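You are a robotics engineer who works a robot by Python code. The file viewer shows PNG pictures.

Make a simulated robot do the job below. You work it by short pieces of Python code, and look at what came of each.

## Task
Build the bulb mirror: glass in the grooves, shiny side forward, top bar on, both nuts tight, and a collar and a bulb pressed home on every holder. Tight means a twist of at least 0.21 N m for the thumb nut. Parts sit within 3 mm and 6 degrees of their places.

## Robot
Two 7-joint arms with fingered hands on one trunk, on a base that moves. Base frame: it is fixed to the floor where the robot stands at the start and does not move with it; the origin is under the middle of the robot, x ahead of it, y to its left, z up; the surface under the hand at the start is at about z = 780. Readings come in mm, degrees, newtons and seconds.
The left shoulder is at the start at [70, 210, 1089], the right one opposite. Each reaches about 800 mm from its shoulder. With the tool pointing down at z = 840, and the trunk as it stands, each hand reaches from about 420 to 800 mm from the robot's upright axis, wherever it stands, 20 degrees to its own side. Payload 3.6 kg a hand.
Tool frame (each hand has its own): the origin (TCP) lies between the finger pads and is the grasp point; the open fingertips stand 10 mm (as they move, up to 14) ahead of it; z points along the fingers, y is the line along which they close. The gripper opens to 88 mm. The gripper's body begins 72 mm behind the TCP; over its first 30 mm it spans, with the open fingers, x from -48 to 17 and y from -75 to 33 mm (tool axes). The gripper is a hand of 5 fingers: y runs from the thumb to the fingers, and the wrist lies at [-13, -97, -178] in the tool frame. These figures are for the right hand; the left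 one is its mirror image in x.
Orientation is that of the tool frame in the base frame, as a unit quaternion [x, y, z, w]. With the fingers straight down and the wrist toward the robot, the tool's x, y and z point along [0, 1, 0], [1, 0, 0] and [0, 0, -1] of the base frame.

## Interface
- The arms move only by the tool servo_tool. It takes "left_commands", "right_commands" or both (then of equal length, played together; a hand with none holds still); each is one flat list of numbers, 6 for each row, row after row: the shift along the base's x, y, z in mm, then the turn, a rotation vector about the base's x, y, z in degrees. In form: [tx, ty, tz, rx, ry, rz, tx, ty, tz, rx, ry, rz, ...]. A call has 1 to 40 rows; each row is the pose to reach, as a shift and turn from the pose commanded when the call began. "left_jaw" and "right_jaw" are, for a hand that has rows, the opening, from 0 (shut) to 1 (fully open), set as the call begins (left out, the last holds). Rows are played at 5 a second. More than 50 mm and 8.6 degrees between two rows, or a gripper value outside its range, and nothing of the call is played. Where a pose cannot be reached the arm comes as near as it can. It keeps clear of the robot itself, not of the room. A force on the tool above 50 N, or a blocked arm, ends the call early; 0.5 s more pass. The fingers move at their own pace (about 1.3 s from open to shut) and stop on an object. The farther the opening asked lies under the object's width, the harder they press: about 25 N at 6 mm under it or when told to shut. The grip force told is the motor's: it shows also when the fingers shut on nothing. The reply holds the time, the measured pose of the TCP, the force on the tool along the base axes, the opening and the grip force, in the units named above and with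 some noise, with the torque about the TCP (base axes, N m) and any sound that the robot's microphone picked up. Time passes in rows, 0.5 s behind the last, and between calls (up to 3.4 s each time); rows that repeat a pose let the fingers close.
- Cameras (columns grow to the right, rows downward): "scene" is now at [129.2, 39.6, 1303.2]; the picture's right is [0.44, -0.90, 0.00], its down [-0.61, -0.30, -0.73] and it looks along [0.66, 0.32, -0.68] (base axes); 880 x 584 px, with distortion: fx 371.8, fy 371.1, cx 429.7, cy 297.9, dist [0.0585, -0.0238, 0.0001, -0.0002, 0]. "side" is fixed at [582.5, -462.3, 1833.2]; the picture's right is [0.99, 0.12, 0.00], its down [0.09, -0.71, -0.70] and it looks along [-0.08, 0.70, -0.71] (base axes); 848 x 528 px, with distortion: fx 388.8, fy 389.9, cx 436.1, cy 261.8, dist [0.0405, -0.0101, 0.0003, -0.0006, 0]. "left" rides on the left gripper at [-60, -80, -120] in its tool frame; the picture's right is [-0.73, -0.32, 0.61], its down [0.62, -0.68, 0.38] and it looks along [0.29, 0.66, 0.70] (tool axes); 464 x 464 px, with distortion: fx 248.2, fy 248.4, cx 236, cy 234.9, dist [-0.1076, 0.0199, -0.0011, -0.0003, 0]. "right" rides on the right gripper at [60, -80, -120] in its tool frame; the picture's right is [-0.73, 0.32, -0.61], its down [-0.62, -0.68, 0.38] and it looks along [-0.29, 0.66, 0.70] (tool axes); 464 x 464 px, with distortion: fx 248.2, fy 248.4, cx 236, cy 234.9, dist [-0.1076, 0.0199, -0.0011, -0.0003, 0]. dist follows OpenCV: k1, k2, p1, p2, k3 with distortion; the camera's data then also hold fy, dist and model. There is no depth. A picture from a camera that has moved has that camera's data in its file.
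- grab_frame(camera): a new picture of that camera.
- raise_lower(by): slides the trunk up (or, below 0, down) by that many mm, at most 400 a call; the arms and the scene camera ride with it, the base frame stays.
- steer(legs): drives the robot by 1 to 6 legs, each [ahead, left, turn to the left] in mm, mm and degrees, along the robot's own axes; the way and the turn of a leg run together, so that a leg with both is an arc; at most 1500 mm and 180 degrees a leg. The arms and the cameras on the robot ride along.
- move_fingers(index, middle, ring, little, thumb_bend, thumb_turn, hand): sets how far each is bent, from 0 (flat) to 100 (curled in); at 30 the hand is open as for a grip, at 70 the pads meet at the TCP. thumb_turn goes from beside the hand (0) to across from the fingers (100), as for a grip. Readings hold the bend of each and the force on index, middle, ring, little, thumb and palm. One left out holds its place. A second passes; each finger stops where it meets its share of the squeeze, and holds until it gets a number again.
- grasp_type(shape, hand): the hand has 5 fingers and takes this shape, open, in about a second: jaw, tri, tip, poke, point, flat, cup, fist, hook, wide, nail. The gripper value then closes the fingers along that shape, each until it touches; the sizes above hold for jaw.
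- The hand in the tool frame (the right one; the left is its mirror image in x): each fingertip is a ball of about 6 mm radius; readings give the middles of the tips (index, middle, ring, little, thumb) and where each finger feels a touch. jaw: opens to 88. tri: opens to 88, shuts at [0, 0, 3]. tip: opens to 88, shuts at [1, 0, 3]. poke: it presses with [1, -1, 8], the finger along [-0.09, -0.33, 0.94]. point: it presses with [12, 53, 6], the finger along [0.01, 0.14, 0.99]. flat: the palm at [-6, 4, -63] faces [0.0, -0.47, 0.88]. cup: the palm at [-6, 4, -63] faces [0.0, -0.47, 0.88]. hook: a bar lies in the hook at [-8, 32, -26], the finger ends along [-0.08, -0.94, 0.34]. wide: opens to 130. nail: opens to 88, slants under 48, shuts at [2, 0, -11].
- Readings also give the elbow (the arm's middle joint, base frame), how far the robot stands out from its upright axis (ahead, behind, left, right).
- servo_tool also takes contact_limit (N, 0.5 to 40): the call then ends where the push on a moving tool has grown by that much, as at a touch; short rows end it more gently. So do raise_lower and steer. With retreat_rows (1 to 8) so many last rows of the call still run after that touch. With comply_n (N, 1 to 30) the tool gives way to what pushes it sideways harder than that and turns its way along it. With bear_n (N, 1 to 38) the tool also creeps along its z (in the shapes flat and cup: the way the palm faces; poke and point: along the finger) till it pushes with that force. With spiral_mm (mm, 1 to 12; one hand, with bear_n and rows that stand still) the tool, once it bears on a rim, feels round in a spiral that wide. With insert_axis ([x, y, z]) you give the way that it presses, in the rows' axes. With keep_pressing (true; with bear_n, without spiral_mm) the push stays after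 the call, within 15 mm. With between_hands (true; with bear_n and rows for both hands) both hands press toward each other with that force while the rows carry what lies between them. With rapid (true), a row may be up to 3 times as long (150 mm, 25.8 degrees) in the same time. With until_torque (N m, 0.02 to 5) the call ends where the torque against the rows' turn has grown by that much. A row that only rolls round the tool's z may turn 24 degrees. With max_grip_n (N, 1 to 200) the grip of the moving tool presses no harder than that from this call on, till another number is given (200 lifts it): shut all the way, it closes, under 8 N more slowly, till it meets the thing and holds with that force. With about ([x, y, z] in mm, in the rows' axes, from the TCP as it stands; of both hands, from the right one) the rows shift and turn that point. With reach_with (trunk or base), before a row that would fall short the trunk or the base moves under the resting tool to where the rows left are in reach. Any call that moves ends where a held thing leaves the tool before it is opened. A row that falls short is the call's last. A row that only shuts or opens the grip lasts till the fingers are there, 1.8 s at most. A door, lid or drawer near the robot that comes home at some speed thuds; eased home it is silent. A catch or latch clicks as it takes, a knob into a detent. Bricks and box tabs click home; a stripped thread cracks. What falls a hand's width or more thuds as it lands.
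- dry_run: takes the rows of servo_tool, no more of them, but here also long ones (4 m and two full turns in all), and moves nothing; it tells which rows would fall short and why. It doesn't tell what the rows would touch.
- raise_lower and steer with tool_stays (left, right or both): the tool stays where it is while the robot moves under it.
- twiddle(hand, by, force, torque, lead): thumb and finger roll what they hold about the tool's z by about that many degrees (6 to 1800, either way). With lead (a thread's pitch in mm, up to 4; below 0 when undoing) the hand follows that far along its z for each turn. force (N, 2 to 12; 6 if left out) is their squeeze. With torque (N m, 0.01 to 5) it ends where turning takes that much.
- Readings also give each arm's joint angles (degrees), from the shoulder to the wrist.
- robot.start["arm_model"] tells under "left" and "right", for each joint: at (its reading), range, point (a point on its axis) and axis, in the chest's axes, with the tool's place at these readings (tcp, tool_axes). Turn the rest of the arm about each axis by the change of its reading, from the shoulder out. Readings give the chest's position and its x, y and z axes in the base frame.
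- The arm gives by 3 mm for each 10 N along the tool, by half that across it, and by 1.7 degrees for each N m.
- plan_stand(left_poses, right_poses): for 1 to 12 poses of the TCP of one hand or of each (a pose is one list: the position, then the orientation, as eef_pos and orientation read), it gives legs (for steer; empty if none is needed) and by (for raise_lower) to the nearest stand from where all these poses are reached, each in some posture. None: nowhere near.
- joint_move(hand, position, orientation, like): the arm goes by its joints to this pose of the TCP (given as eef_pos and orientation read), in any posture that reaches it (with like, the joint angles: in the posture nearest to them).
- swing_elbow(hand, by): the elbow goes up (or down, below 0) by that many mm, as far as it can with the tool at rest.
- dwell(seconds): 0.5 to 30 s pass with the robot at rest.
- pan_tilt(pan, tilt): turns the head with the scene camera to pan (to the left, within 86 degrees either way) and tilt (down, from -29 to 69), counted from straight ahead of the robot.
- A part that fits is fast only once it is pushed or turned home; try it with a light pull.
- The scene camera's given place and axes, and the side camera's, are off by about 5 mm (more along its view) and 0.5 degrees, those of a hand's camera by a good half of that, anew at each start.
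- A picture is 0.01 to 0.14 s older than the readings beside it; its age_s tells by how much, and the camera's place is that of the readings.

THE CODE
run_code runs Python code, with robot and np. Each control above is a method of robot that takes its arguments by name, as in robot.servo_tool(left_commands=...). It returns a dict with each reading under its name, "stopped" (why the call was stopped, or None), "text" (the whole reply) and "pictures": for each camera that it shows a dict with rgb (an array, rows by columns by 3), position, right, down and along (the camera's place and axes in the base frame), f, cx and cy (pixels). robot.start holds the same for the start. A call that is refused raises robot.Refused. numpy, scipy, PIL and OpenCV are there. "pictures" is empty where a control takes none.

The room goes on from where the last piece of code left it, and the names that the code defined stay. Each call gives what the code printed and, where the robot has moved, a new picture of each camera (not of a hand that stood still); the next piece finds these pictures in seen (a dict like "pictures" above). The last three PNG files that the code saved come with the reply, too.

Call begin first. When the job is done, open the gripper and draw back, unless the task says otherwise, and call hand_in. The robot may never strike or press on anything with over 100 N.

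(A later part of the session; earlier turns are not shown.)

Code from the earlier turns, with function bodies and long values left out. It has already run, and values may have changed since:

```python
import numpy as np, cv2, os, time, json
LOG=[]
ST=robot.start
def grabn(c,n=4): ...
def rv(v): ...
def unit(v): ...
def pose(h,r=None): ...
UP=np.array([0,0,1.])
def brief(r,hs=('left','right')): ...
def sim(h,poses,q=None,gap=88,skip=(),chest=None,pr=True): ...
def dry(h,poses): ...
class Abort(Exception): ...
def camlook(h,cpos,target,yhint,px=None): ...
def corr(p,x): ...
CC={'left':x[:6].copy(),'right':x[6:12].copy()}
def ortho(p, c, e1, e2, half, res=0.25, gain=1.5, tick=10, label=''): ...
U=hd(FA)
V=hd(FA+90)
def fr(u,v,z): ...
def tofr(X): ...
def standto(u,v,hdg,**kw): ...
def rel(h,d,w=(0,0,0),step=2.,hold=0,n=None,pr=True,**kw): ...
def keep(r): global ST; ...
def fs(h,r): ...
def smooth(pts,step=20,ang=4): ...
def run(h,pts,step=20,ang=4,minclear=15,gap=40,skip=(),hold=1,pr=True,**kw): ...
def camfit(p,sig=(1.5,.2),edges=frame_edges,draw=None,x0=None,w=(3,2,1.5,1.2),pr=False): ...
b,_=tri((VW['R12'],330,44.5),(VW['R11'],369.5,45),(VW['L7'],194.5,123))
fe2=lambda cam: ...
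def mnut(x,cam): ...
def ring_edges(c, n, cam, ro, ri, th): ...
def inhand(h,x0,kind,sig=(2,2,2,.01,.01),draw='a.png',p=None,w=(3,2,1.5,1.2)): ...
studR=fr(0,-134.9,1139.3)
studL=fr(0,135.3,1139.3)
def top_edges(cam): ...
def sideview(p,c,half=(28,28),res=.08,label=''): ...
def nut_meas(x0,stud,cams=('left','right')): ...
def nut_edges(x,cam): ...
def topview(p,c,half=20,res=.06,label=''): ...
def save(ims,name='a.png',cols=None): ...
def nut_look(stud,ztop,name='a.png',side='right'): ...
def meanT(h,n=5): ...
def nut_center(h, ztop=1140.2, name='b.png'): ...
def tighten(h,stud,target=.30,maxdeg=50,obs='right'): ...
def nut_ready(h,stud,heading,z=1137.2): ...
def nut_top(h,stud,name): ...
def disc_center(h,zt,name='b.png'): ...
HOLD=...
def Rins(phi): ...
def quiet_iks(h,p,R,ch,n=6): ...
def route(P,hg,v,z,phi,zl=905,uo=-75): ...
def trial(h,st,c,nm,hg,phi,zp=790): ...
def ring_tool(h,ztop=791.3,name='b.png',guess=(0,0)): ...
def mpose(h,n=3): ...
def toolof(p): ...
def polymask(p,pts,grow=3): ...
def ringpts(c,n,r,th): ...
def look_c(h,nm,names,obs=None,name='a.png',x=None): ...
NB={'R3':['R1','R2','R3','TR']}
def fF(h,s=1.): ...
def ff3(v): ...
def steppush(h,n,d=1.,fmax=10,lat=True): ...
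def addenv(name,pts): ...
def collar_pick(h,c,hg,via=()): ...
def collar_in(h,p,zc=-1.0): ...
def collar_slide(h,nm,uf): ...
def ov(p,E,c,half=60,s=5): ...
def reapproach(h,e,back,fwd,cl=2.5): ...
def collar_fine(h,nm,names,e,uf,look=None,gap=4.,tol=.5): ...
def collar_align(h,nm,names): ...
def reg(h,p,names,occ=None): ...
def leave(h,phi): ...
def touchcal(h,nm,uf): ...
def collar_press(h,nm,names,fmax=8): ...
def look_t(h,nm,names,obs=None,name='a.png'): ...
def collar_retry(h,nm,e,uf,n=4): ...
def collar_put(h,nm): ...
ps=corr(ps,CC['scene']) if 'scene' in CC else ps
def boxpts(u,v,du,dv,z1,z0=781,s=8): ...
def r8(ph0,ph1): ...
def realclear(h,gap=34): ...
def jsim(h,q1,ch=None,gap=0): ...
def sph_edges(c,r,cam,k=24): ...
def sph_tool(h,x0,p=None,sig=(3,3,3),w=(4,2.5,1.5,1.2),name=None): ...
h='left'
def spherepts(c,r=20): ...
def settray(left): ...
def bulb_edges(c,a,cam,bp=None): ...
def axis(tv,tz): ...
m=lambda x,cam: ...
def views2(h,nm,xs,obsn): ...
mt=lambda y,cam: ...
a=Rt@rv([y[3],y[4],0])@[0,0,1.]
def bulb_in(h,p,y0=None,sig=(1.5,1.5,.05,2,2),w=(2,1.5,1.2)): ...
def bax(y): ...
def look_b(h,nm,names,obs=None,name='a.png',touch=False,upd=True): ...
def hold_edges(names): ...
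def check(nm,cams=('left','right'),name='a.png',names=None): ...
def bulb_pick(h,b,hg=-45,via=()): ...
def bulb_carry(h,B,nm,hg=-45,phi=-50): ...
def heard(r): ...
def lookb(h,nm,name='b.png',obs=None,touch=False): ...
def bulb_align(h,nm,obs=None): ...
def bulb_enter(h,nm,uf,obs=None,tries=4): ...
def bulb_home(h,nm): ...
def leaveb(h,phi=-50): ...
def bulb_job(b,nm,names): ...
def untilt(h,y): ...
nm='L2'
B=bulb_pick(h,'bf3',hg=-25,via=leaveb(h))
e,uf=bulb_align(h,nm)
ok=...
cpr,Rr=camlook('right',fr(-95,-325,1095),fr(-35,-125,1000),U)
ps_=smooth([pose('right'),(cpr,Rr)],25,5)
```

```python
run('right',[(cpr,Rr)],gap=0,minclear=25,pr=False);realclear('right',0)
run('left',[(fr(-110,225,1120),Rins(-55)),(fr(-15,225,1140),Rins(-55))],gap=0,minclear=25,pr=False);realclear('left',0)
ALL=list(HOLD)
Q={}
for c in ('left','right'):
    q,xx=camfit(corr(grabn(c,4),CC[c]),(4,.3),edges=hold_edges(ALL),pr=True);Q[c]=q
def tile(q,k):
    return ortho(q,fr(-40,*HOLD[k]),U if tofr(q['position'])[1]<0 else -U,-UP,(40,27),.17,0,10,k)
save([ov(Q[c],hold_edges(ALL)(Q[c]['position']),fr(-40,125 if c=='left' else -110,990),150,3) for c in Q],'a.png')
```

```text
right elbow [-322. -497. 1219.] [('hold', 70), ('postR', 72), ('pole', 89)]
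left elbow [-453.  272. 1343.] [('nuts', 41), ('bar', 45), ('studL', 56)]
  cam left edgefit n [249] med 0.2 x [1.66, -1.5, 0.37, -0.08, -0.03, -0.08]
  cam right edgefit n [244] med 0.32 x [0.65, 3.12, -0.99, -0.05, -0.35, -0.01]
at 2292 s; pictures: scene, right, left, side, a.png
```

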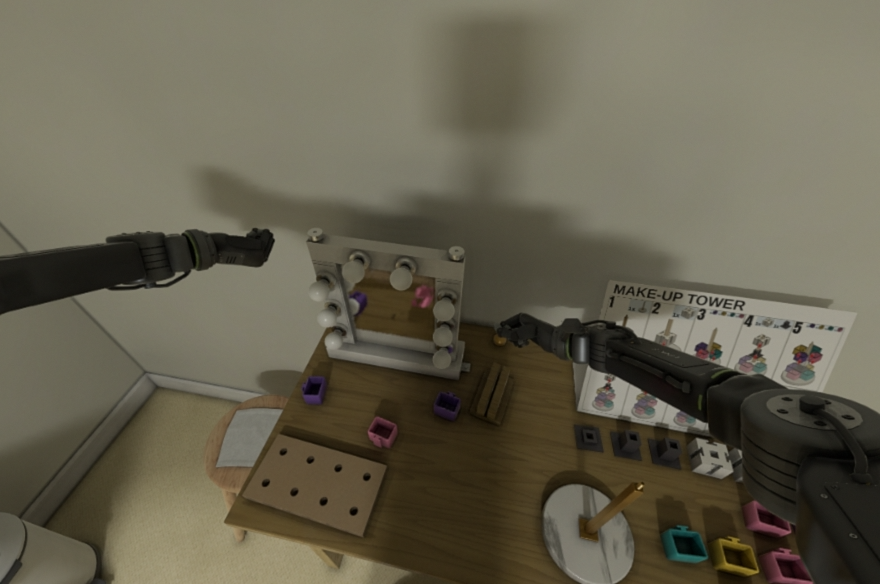

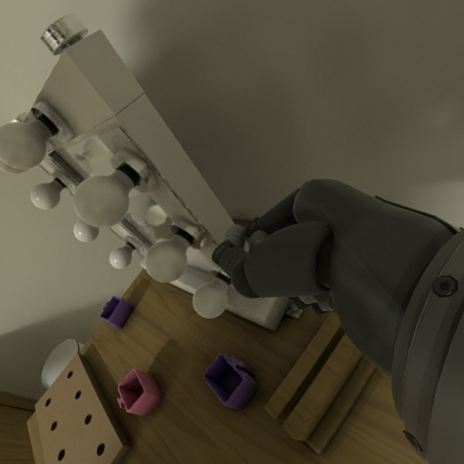

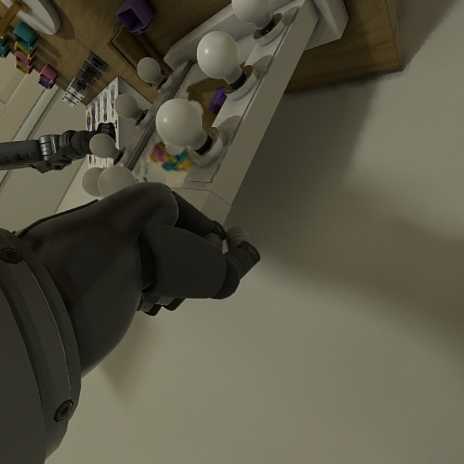

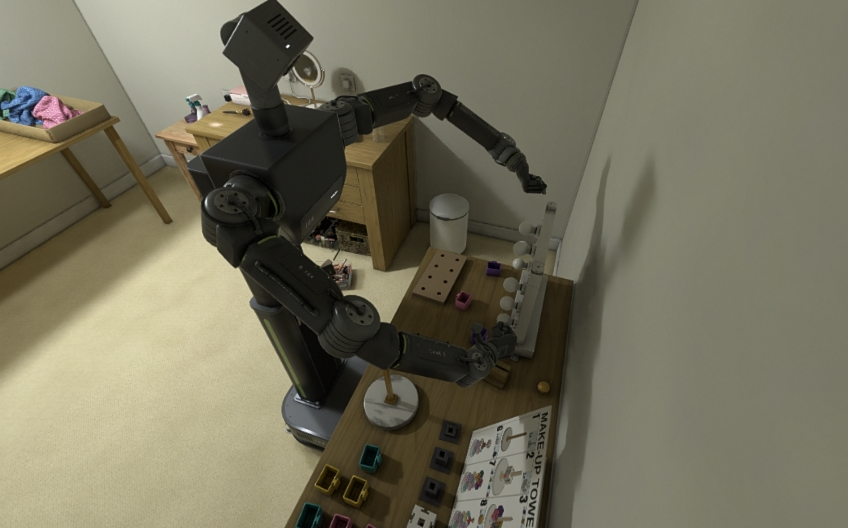

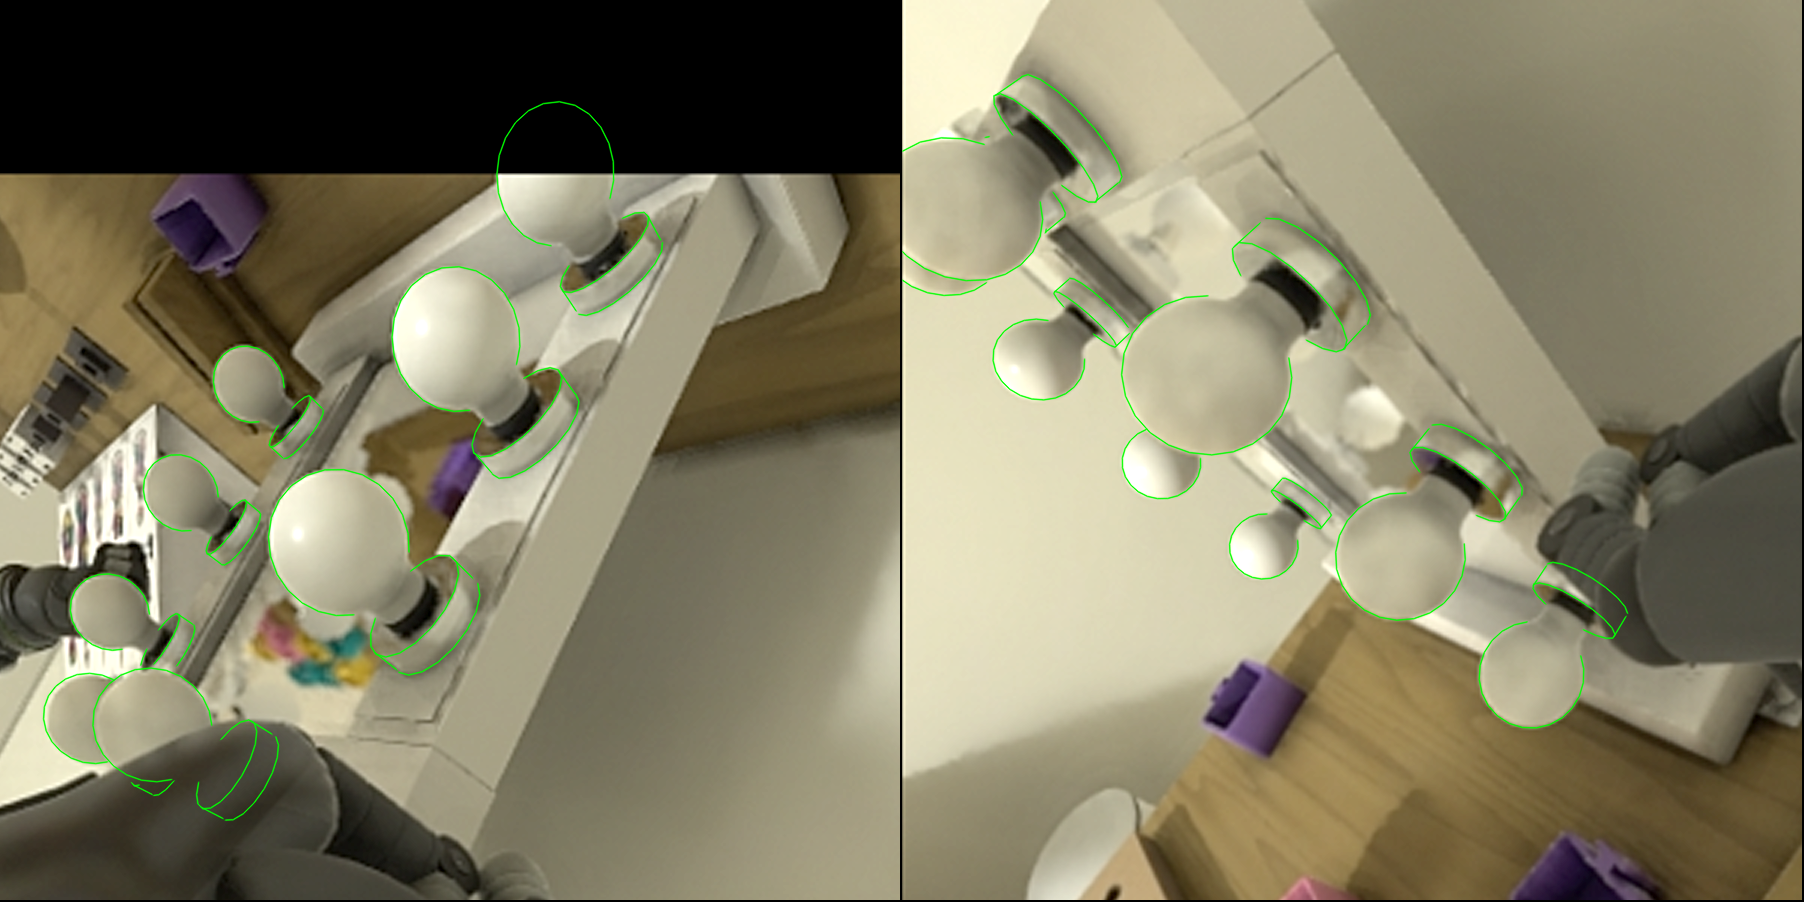

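```python
def zt(q,k,hw=34):
    c=fr(-28,*HOLD[k]);d=np.linalg.norm(c-q['position']);half=int(hw*248/d);s=max(1,int(round(180/half)))
    im=ov(q,hold_edges([k])(q['position']),c,half,s);im=cv2.resize(im,(360,360));cv2.putText(im,k,(5,20),0,.7,(255,0,0),2);return im
T=[zt(Q['left'],k) for k in ('L1','L2','L3')]+[zt(Q['right'],k) for k in ('R2','R3','TR')]+[zt(Q['left'],'R1')]
run('left',[(fr(-25,190,1240),Rins(-55))],gap=0,minclear=25,pr=False);realclear('left',0)
q,xx=camfit(corr(grabn('left',4),CC['left']),(4,.3),edges=hold_edges(ALL),pr=True);T.append(zt(q,'TL'))
save(T,'a.png',4)
save([sideview(q,studL-UP*12,(45,45),.12,'left nut'),sideview(Q['right'],studR-UP*12,(45,45),.12,'right nut')],'b.png')
```

```text
left elbow [-479.  277. 1409.] [('nuts', 82), ('studL', 91), ('bar', 94)]
  cam left edgefit n [223] med 0.28 x [0.63, -0.46, -0.94, -0.19, -0.2, -0.2]
at 2295 s; pictures: scene, left, side, a.png, b.png
```

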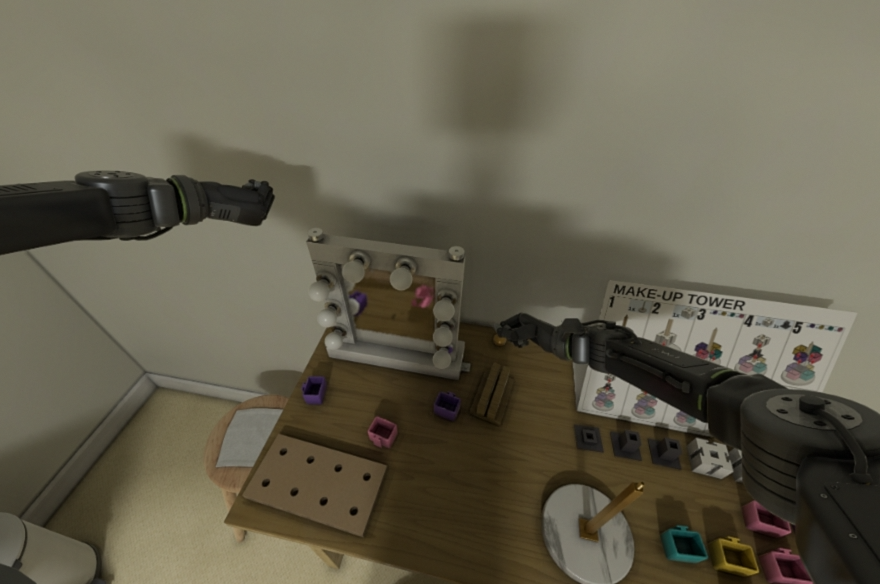

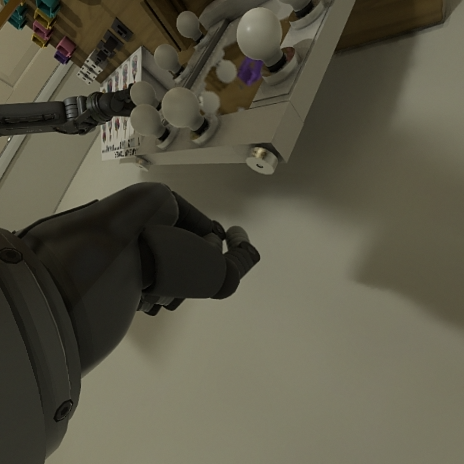

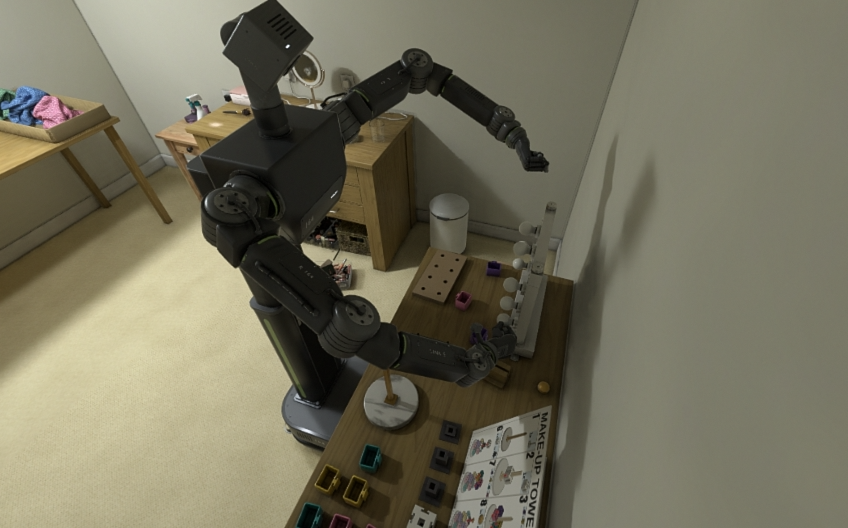

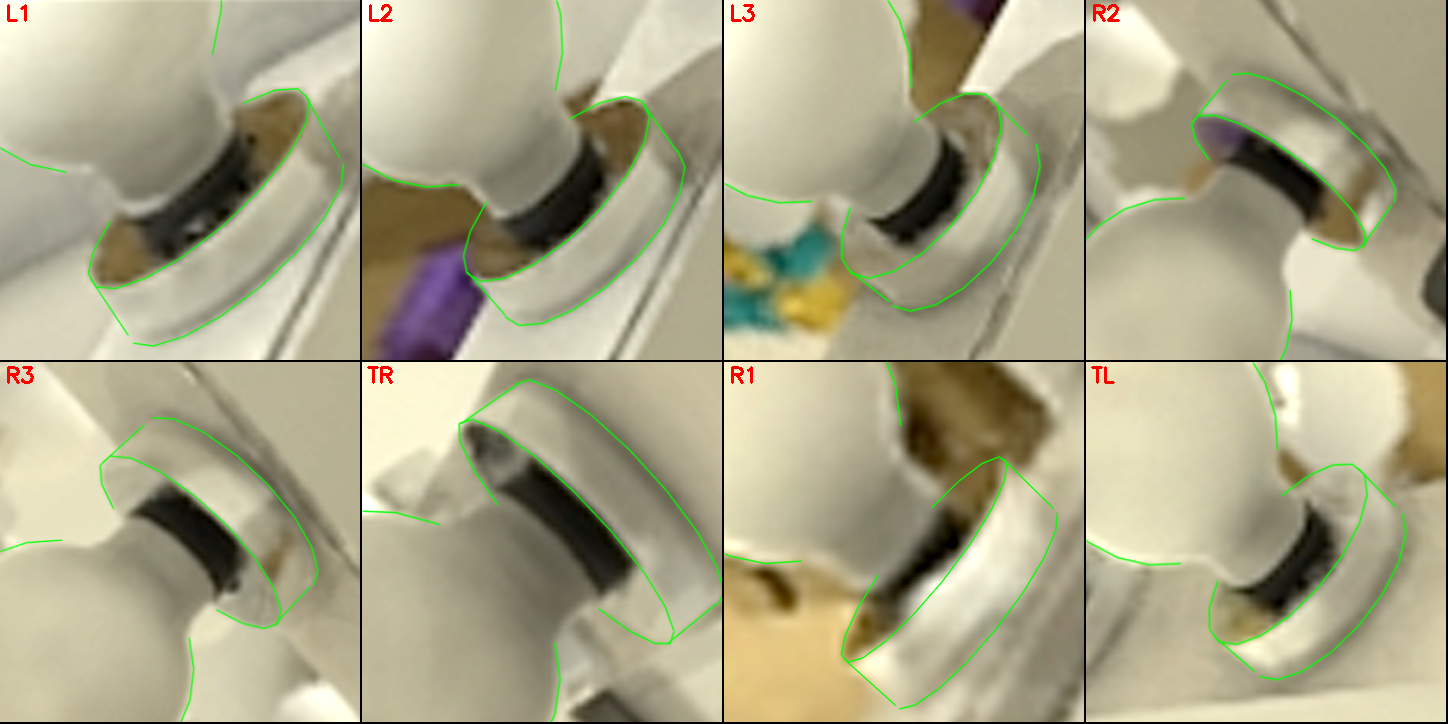

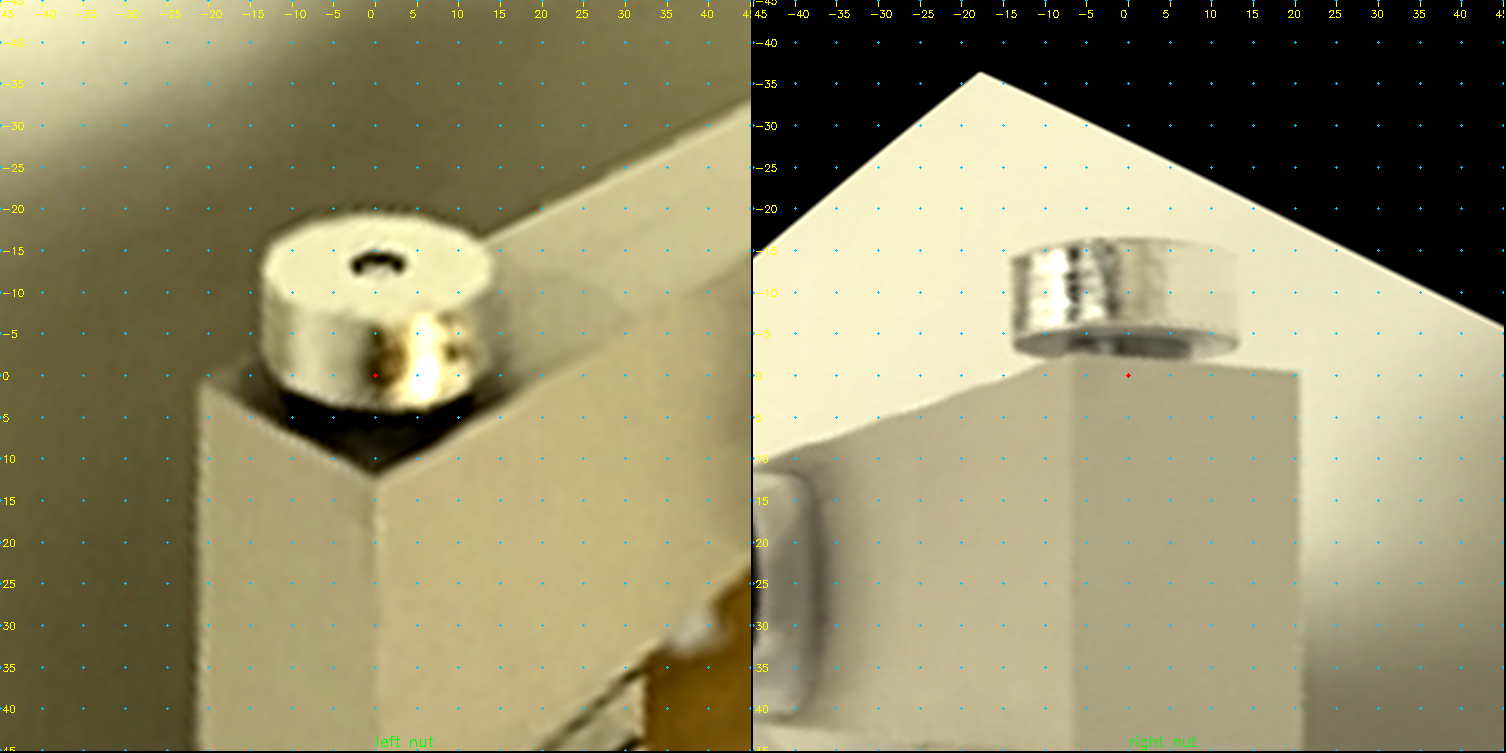

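```python
cp,R=camlook('right',fr(-70,-285,1129),studR*[1,1,0]+UP*1129,U)
print(tofr(cp).round())
try: run('right',[(fr(-70,-240,1020),Rr),(cp,R)],gap=0,minclear=15,pr=True)
except Abort as e: print(str(e)[:200])
realclear('right',0)
q=corr(grabn('right',5),CC['right']);print(tofr(q['position']))
save([sideview(q,studR*[1,1,0]+UP*1126.5,(32,24),.06,'right nut'),sideview(q,studL*[1,1,0]+UP*1126.5,(32,24),.06,'left nut')],'b.png')
```

```text
[ -10. -153. 1069.]
  sim err 0 margin 19 [('postR', -5), ('bar', 1), ('studR', 8)] q [ 60.   3. -92.  21.  21.  48. 139.] elb [ 378.   32. 1201.]
clearance -5
right elbow [-326. -495. 1223.] [('hold', 70), ('postR', 72), ('pole', 90)]
[-100.  -328.9 1094.9]
at 2295 s; pictures: b.png
```

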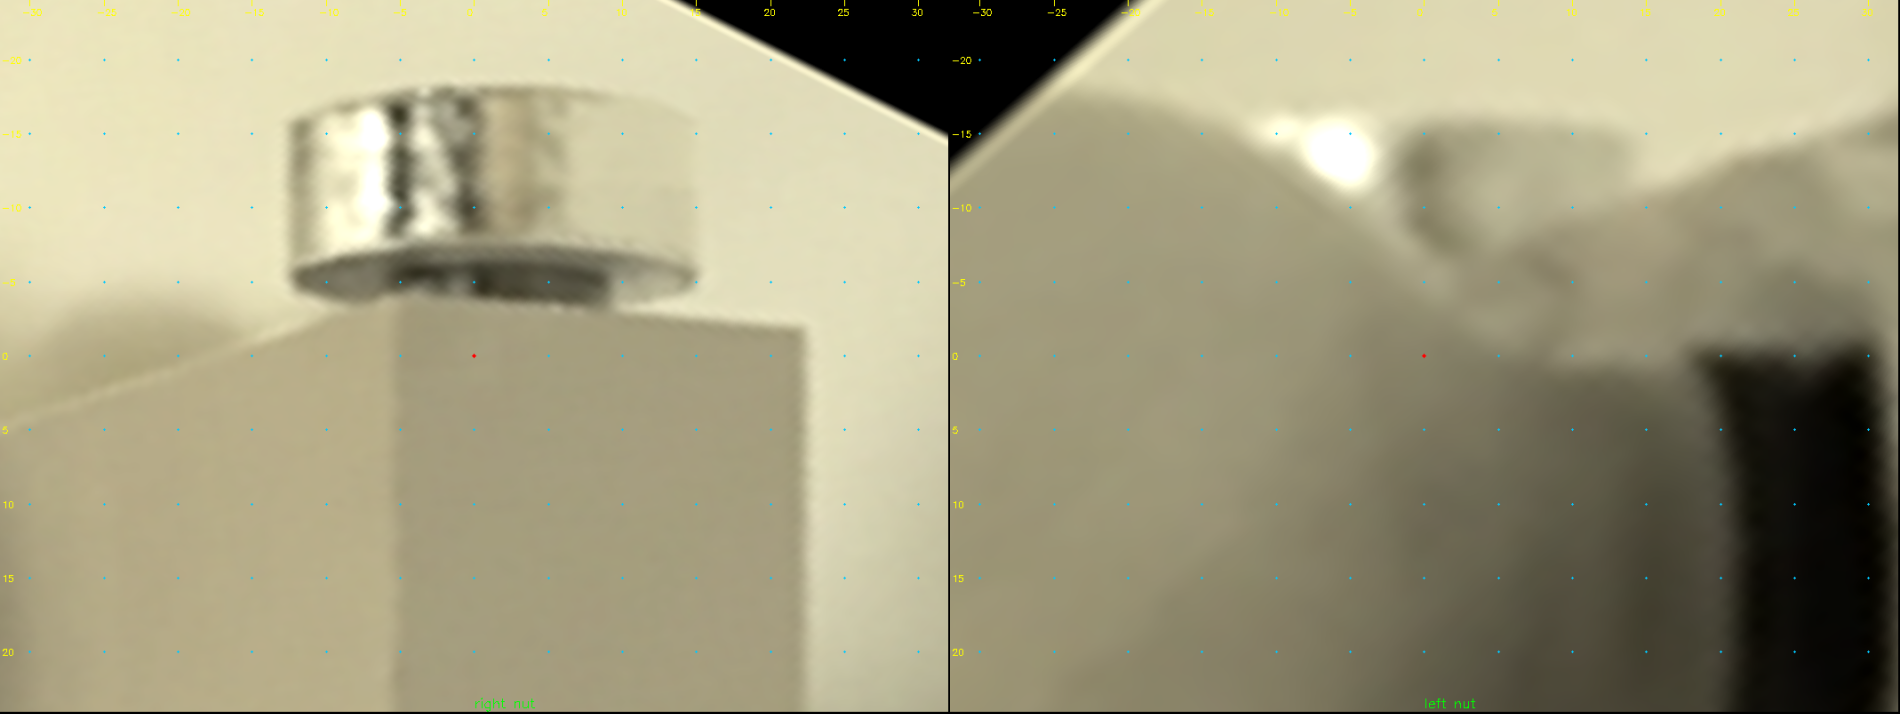

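```python
p0,R0=pose('right');run('right',[(p0+UP*40-V*5,rv(U*12)@R0)],gap=0,minclear=25,pr=False);realclear('right',0)
q=corr(grabn('right',5),CC['right']);print(tofr(q['position']))
save([sideview(q,studR*[1,1,0]+UP*1126.5,(32,24),.06,'right nut')],'b.png')
```

```text
right elbow [-333. -507. 1218.] [('hold', 75), ('postR', 77), ('pole', 90)]
[ -98.9 -353.7 1111.1]
at 2297 s; pictures: scene, right, side, b.png
```

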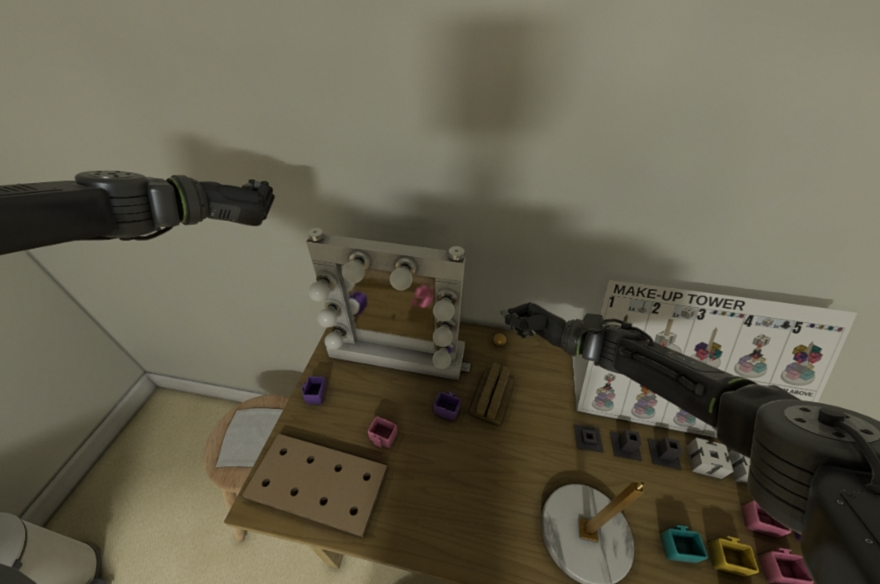

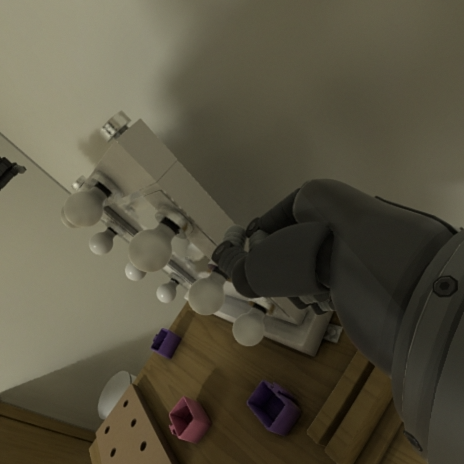

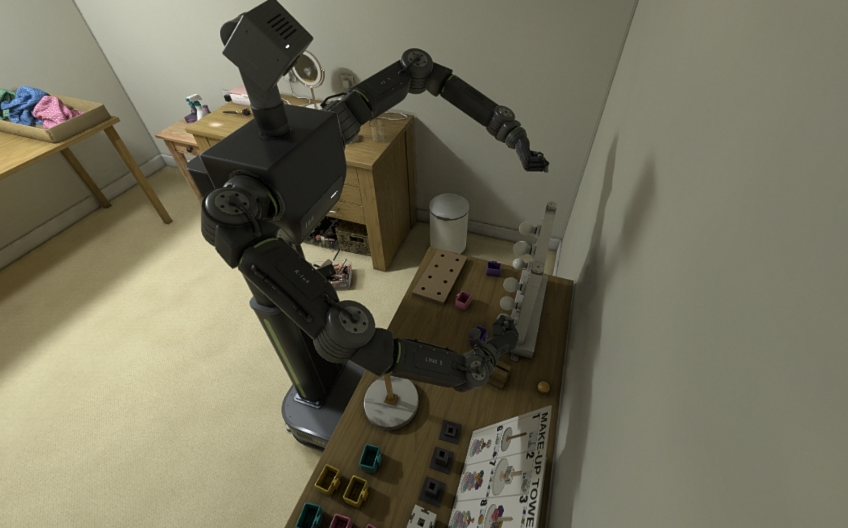

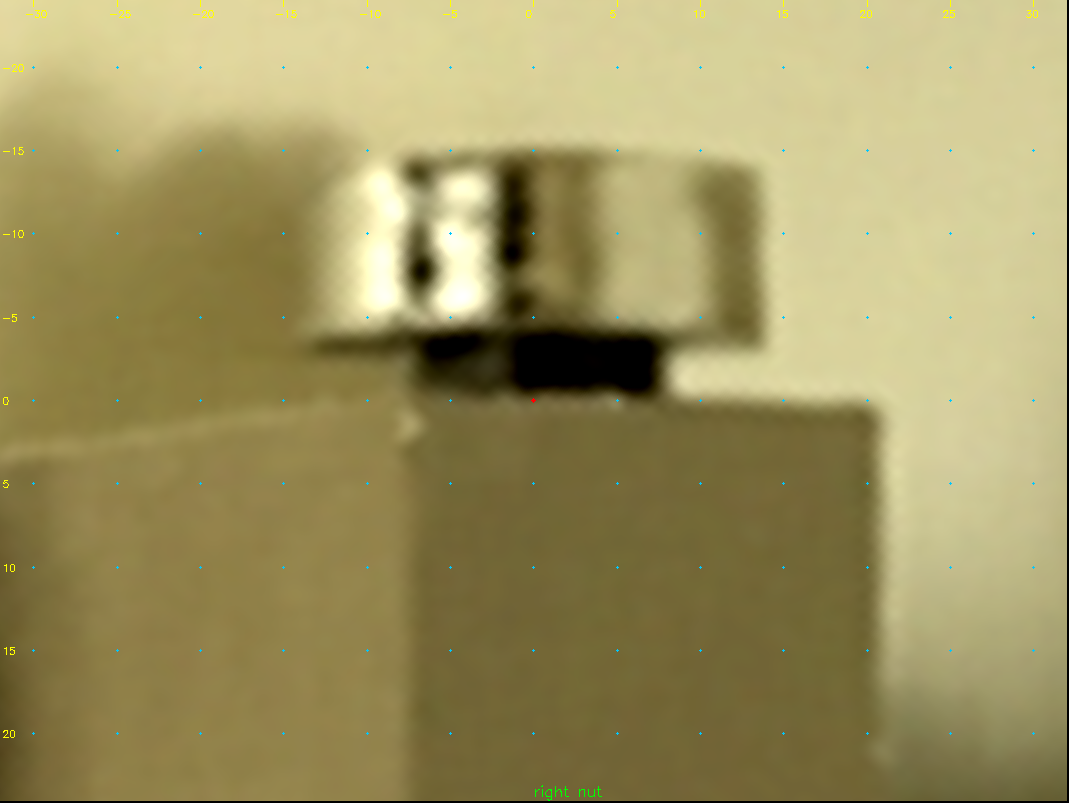

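```python
p0,R0=pose('right');run('right',[(fr(-80,-280,1100),R0),(fr(-110,-380,1190),Rr)],gap=0,pr=False);realclear('right',0)
run('left',[(fr(-90,230,1200),Rins(-55)),(fr(-150,260,1080),Rins(-55))],gap=0,pr=False);realclear('left',0)
standto(-830,-200,0)
for h_ in ('left','right'):
    keep(robot.grasp_type(shape='jaw',hand=h_));rel(h_,[0,0,0],n=1,hold=4,pr=False,**{h_+'_jaw':1.});realclear(h_,88)
keep(robot.pan_tilt(pan=8,tilt=40));keep(robot.dwell(seconds=8));brief(ST)
a=robot.start['pictures']['side']['rgb'];b=grabn('side',3)['rgb']
up=lambda im: cv2.resize(im[190:528,330:610],None,fx=3,fy=3,interpolation=cv2.INTER_CUBIC)
save([up(a),up(b)],'a.png')
ps=grabn('scene',4);save([ov(ps,[],fr(-30,0,960),95,5)],'b.png')
print([(l['t'],heard(l)) for l in LOG if 'text' in l and heard(l)])
```

```text
right elbow [-406. -667. 1370.] [('poster', 193), ('wall', 196), ('pole', 221)]
Traceback (most recent call last):
  File "code173", line 2, in <module>
    run('left',[(fr(-90,230,1200),Rins(-55)),(fr(-150,260,1080),Rins(-55))],gap=0,pr=False);realclear('left',0)
    ~~~^^^^^^^^^^^^^^^^^^^^^^^^^^^^^^^^^^^^^^^^^^^^^^^^^^^^^^^^^^^^^^^^^^^^^^^^^^^^^^^^^^^^
  File "code42", line 11, in run
    if 'every row is in reach' not in d['text']: raise Abort(d['text'])
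                                                 ^^^^^^^^^^^^^^^^^^^^^^
Abort: left hand would fall short: row 2, 3, 4, 5, 6, 7, 8, 9, 10 (row 2: joint 3, 5 at its end (1 is at the shoulder); short by 11.0 mm and 0.0 degrees; another posture of the arm reaches the last pose; with reach_with the robot looks for a place from which the rows are in reach)
left fingertips at the last pose, as now bent (base frame): [[640.0, 670.0, 1079.0], [639.0, 664.0, 1090.0], [634.0, 659.0, 1102.0], [628.0, 654.0, 1110.0], [668.0, 655.0, 1058.0]]
at 2300 s; pictures: scene, right, side
```

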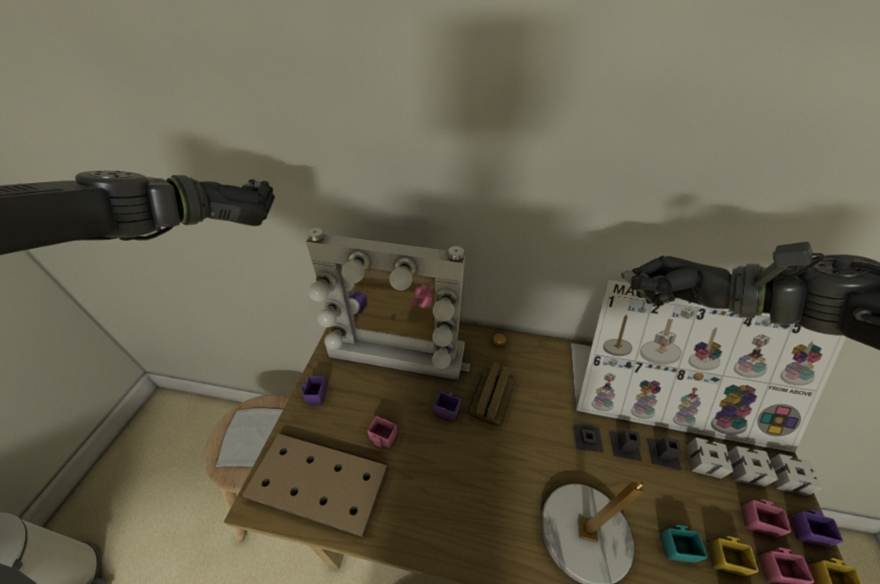

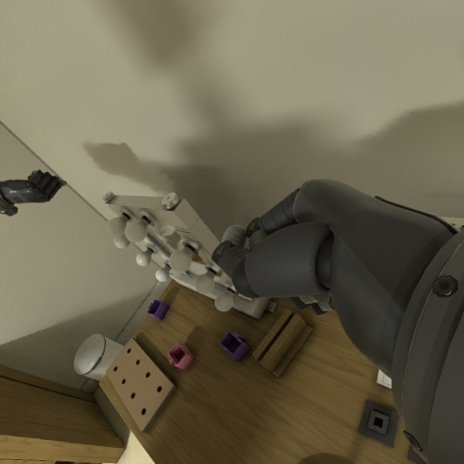

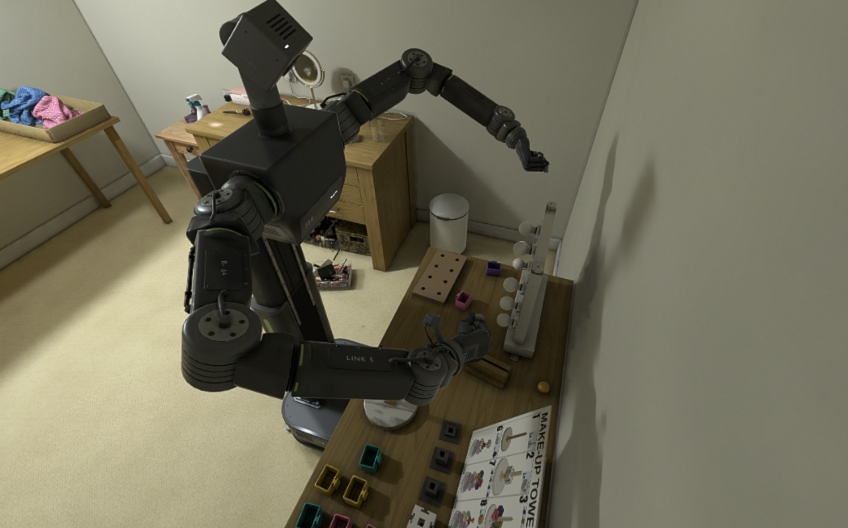

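```python
standto(-880,-209,0)
for h_ in ('left','right'):
    keep(robot.grasp_type(shape='jaw',hand=h_));rel(h_,[0,0,0],n=1,hold=4,pr=False,**{h_+'_jaw':1.});realclear(h_,88)
keep(robot.pan_tilt(pan=8,tilt=38));keep(robot.dwell(seconds=8));brief(ST)
a=robot.start['pictures']['side']['rgb'];b=grabn('side',3)['rgb']
up=lambda im: cv2.resize(im[190:528,290:610],None,fx=2.8,fy=2.8,interpolation=cv2.INTER_CUBIC)
save([up(a),up(b)],'a.png')
ps=grabn('scene',4);save([ov(ps,[],fr(-30,0,970),80,6)],'b.png')
print([(l['t'],heard(l)) for l in LOG if 'text' in l and heard(l)])
```

```text
stop None
stand [-881.8 -209.2 1356.3] hdg 0.2
left elbow [-699.  280. 1407.] [('hold', 211), ('nuts', 228), ('bar', 232)]
right elbow [-619. -661. 1370.] [('pole', 118), ('hold', 327), ('nuts', 336)]
t=2316 stop=None
 L p=[ 582.1  604.6 1238.5] y=[-0.164, -0.802, -0.575] z=[0.98, -0.201, 0.001] F=[0.0, 0.2, -0.4] T=[0.0, -0.04, 0.0] gap=80.3 gf=0.1 ff=[0.0, 0.1, 0.1, 0.0, 0.0, 0.0]
    q=[125, 69, -146, 88, -165, -20, 142] elb=[153, 784, 1407]
 R p=[ 381.5   64.5 1190. ] y=[0.987, 0.087, -0.137] z=[-0.136, 0.904, -0.404] F=[-0.8, 0.4, 0.5] T=[-0.02, 0.02, 0.02] gap=81.9 gf=0.1 ff=[0.0, 0.0, 0.0, 0.1, 0.0, 0.1]
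    q=[98, 57, -119, 86, -5, 39, 166] elb=[39, -154, 1370]
[(1874.7, ['heard: snap']), (1933.9, ['heard: snap']), (1992.2, ['heard: snap']), (2047.0, ['heard: snap']), (2097.5, ['heard: snap']), (2151.0, ['heard: snap']), (2208.6, ['heard: snap']), (2265.7, ['heard: snap'])]
at 2318 s; pictures: scene, right, left, side, a.png, b.png
```

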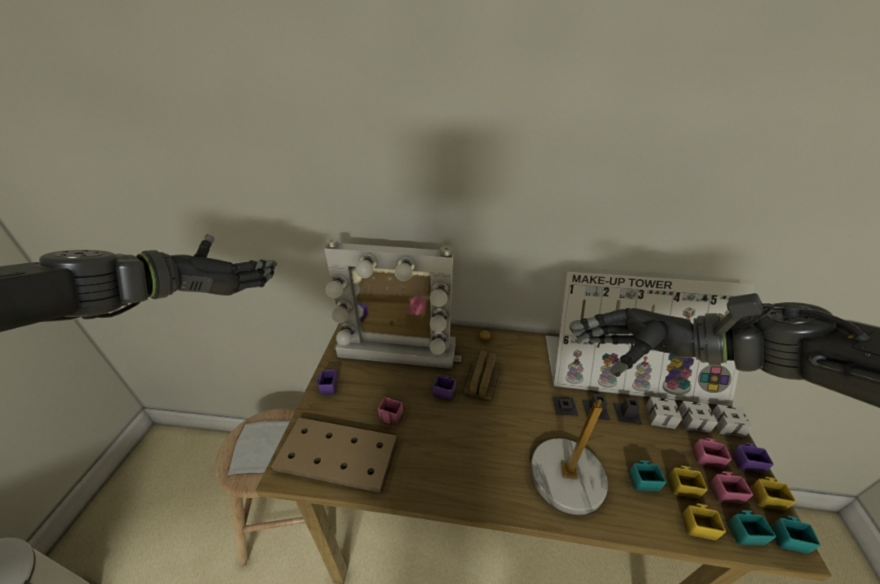

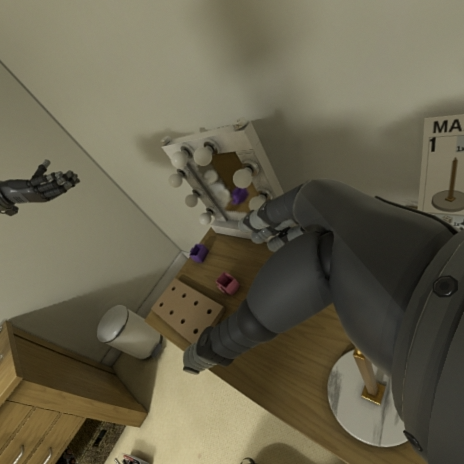

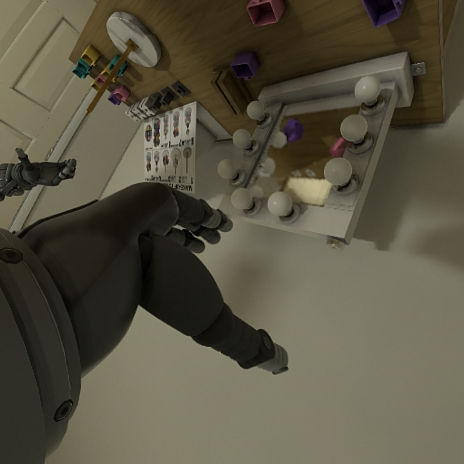

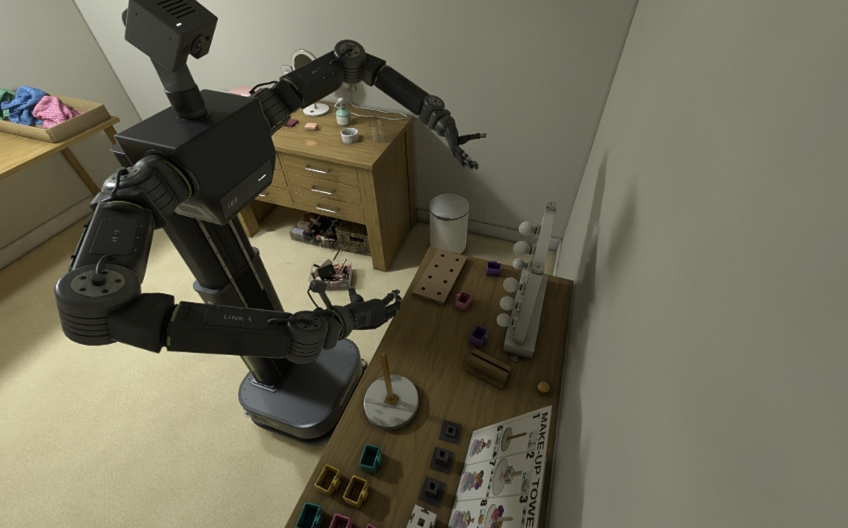

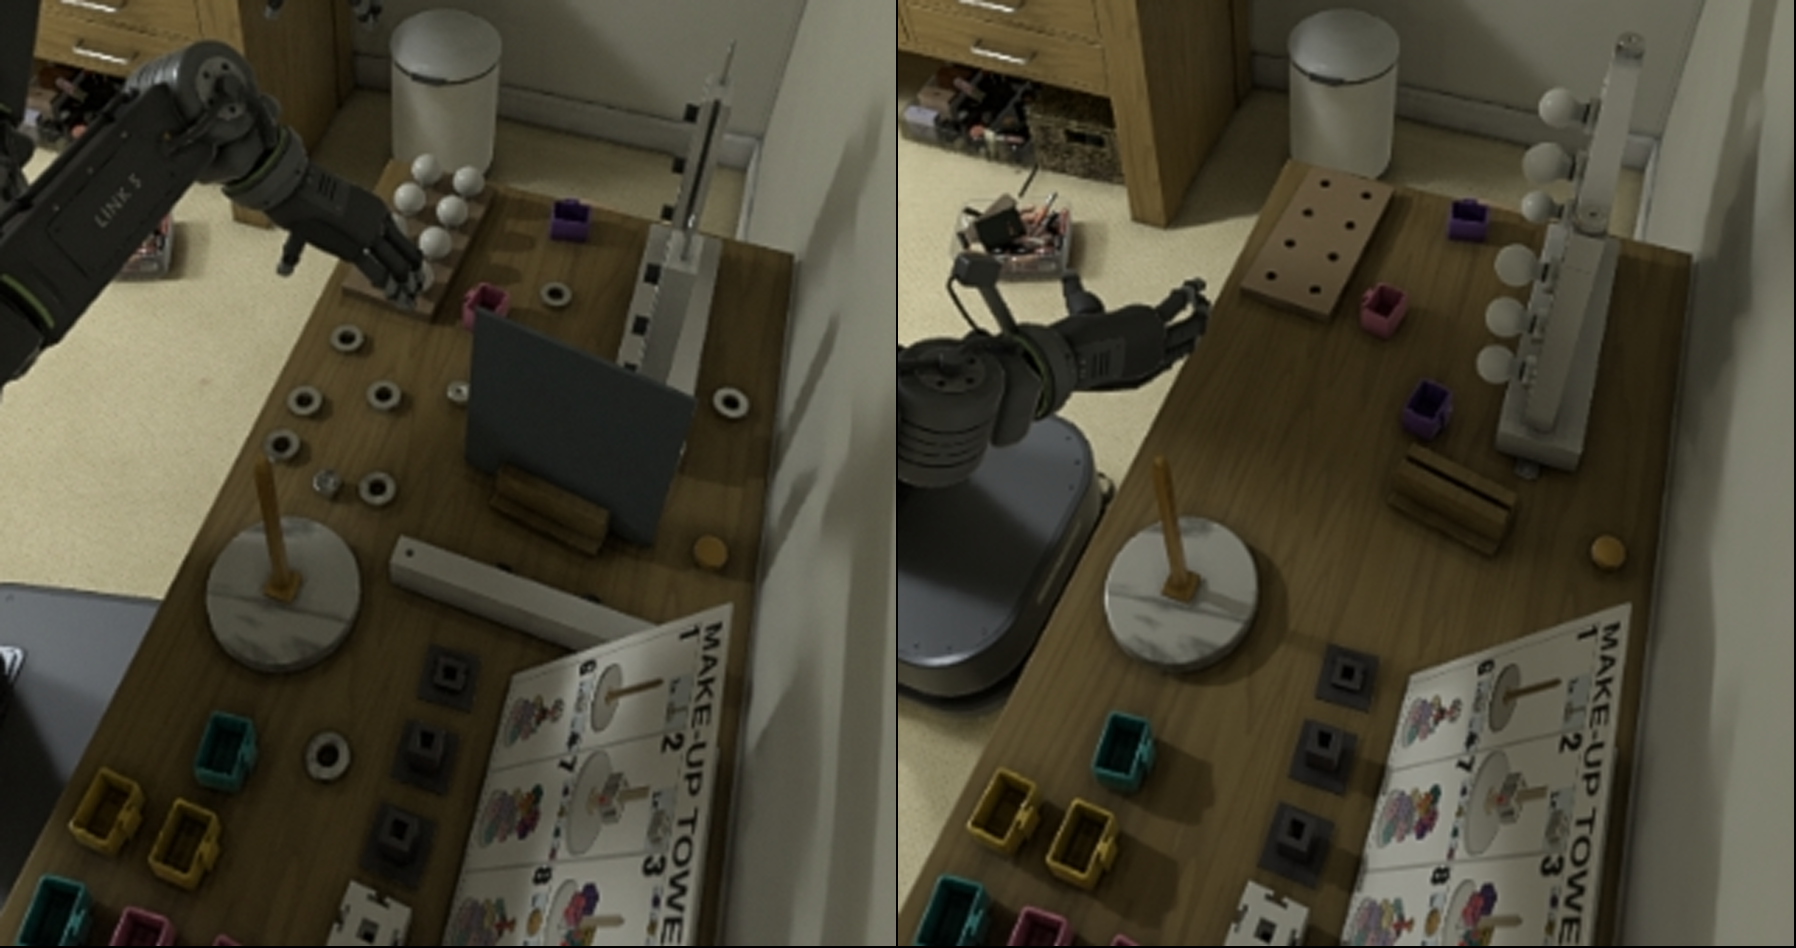

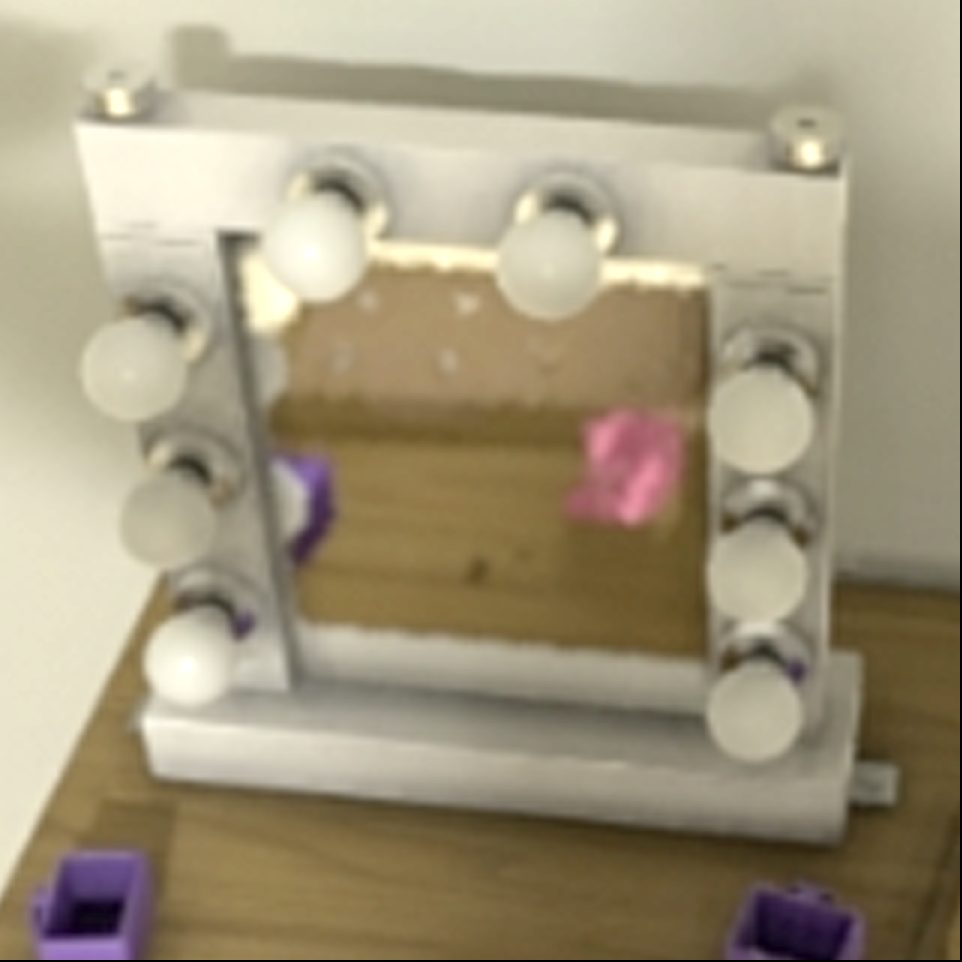

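Request:
hand_in()

```text
Handed in.
```

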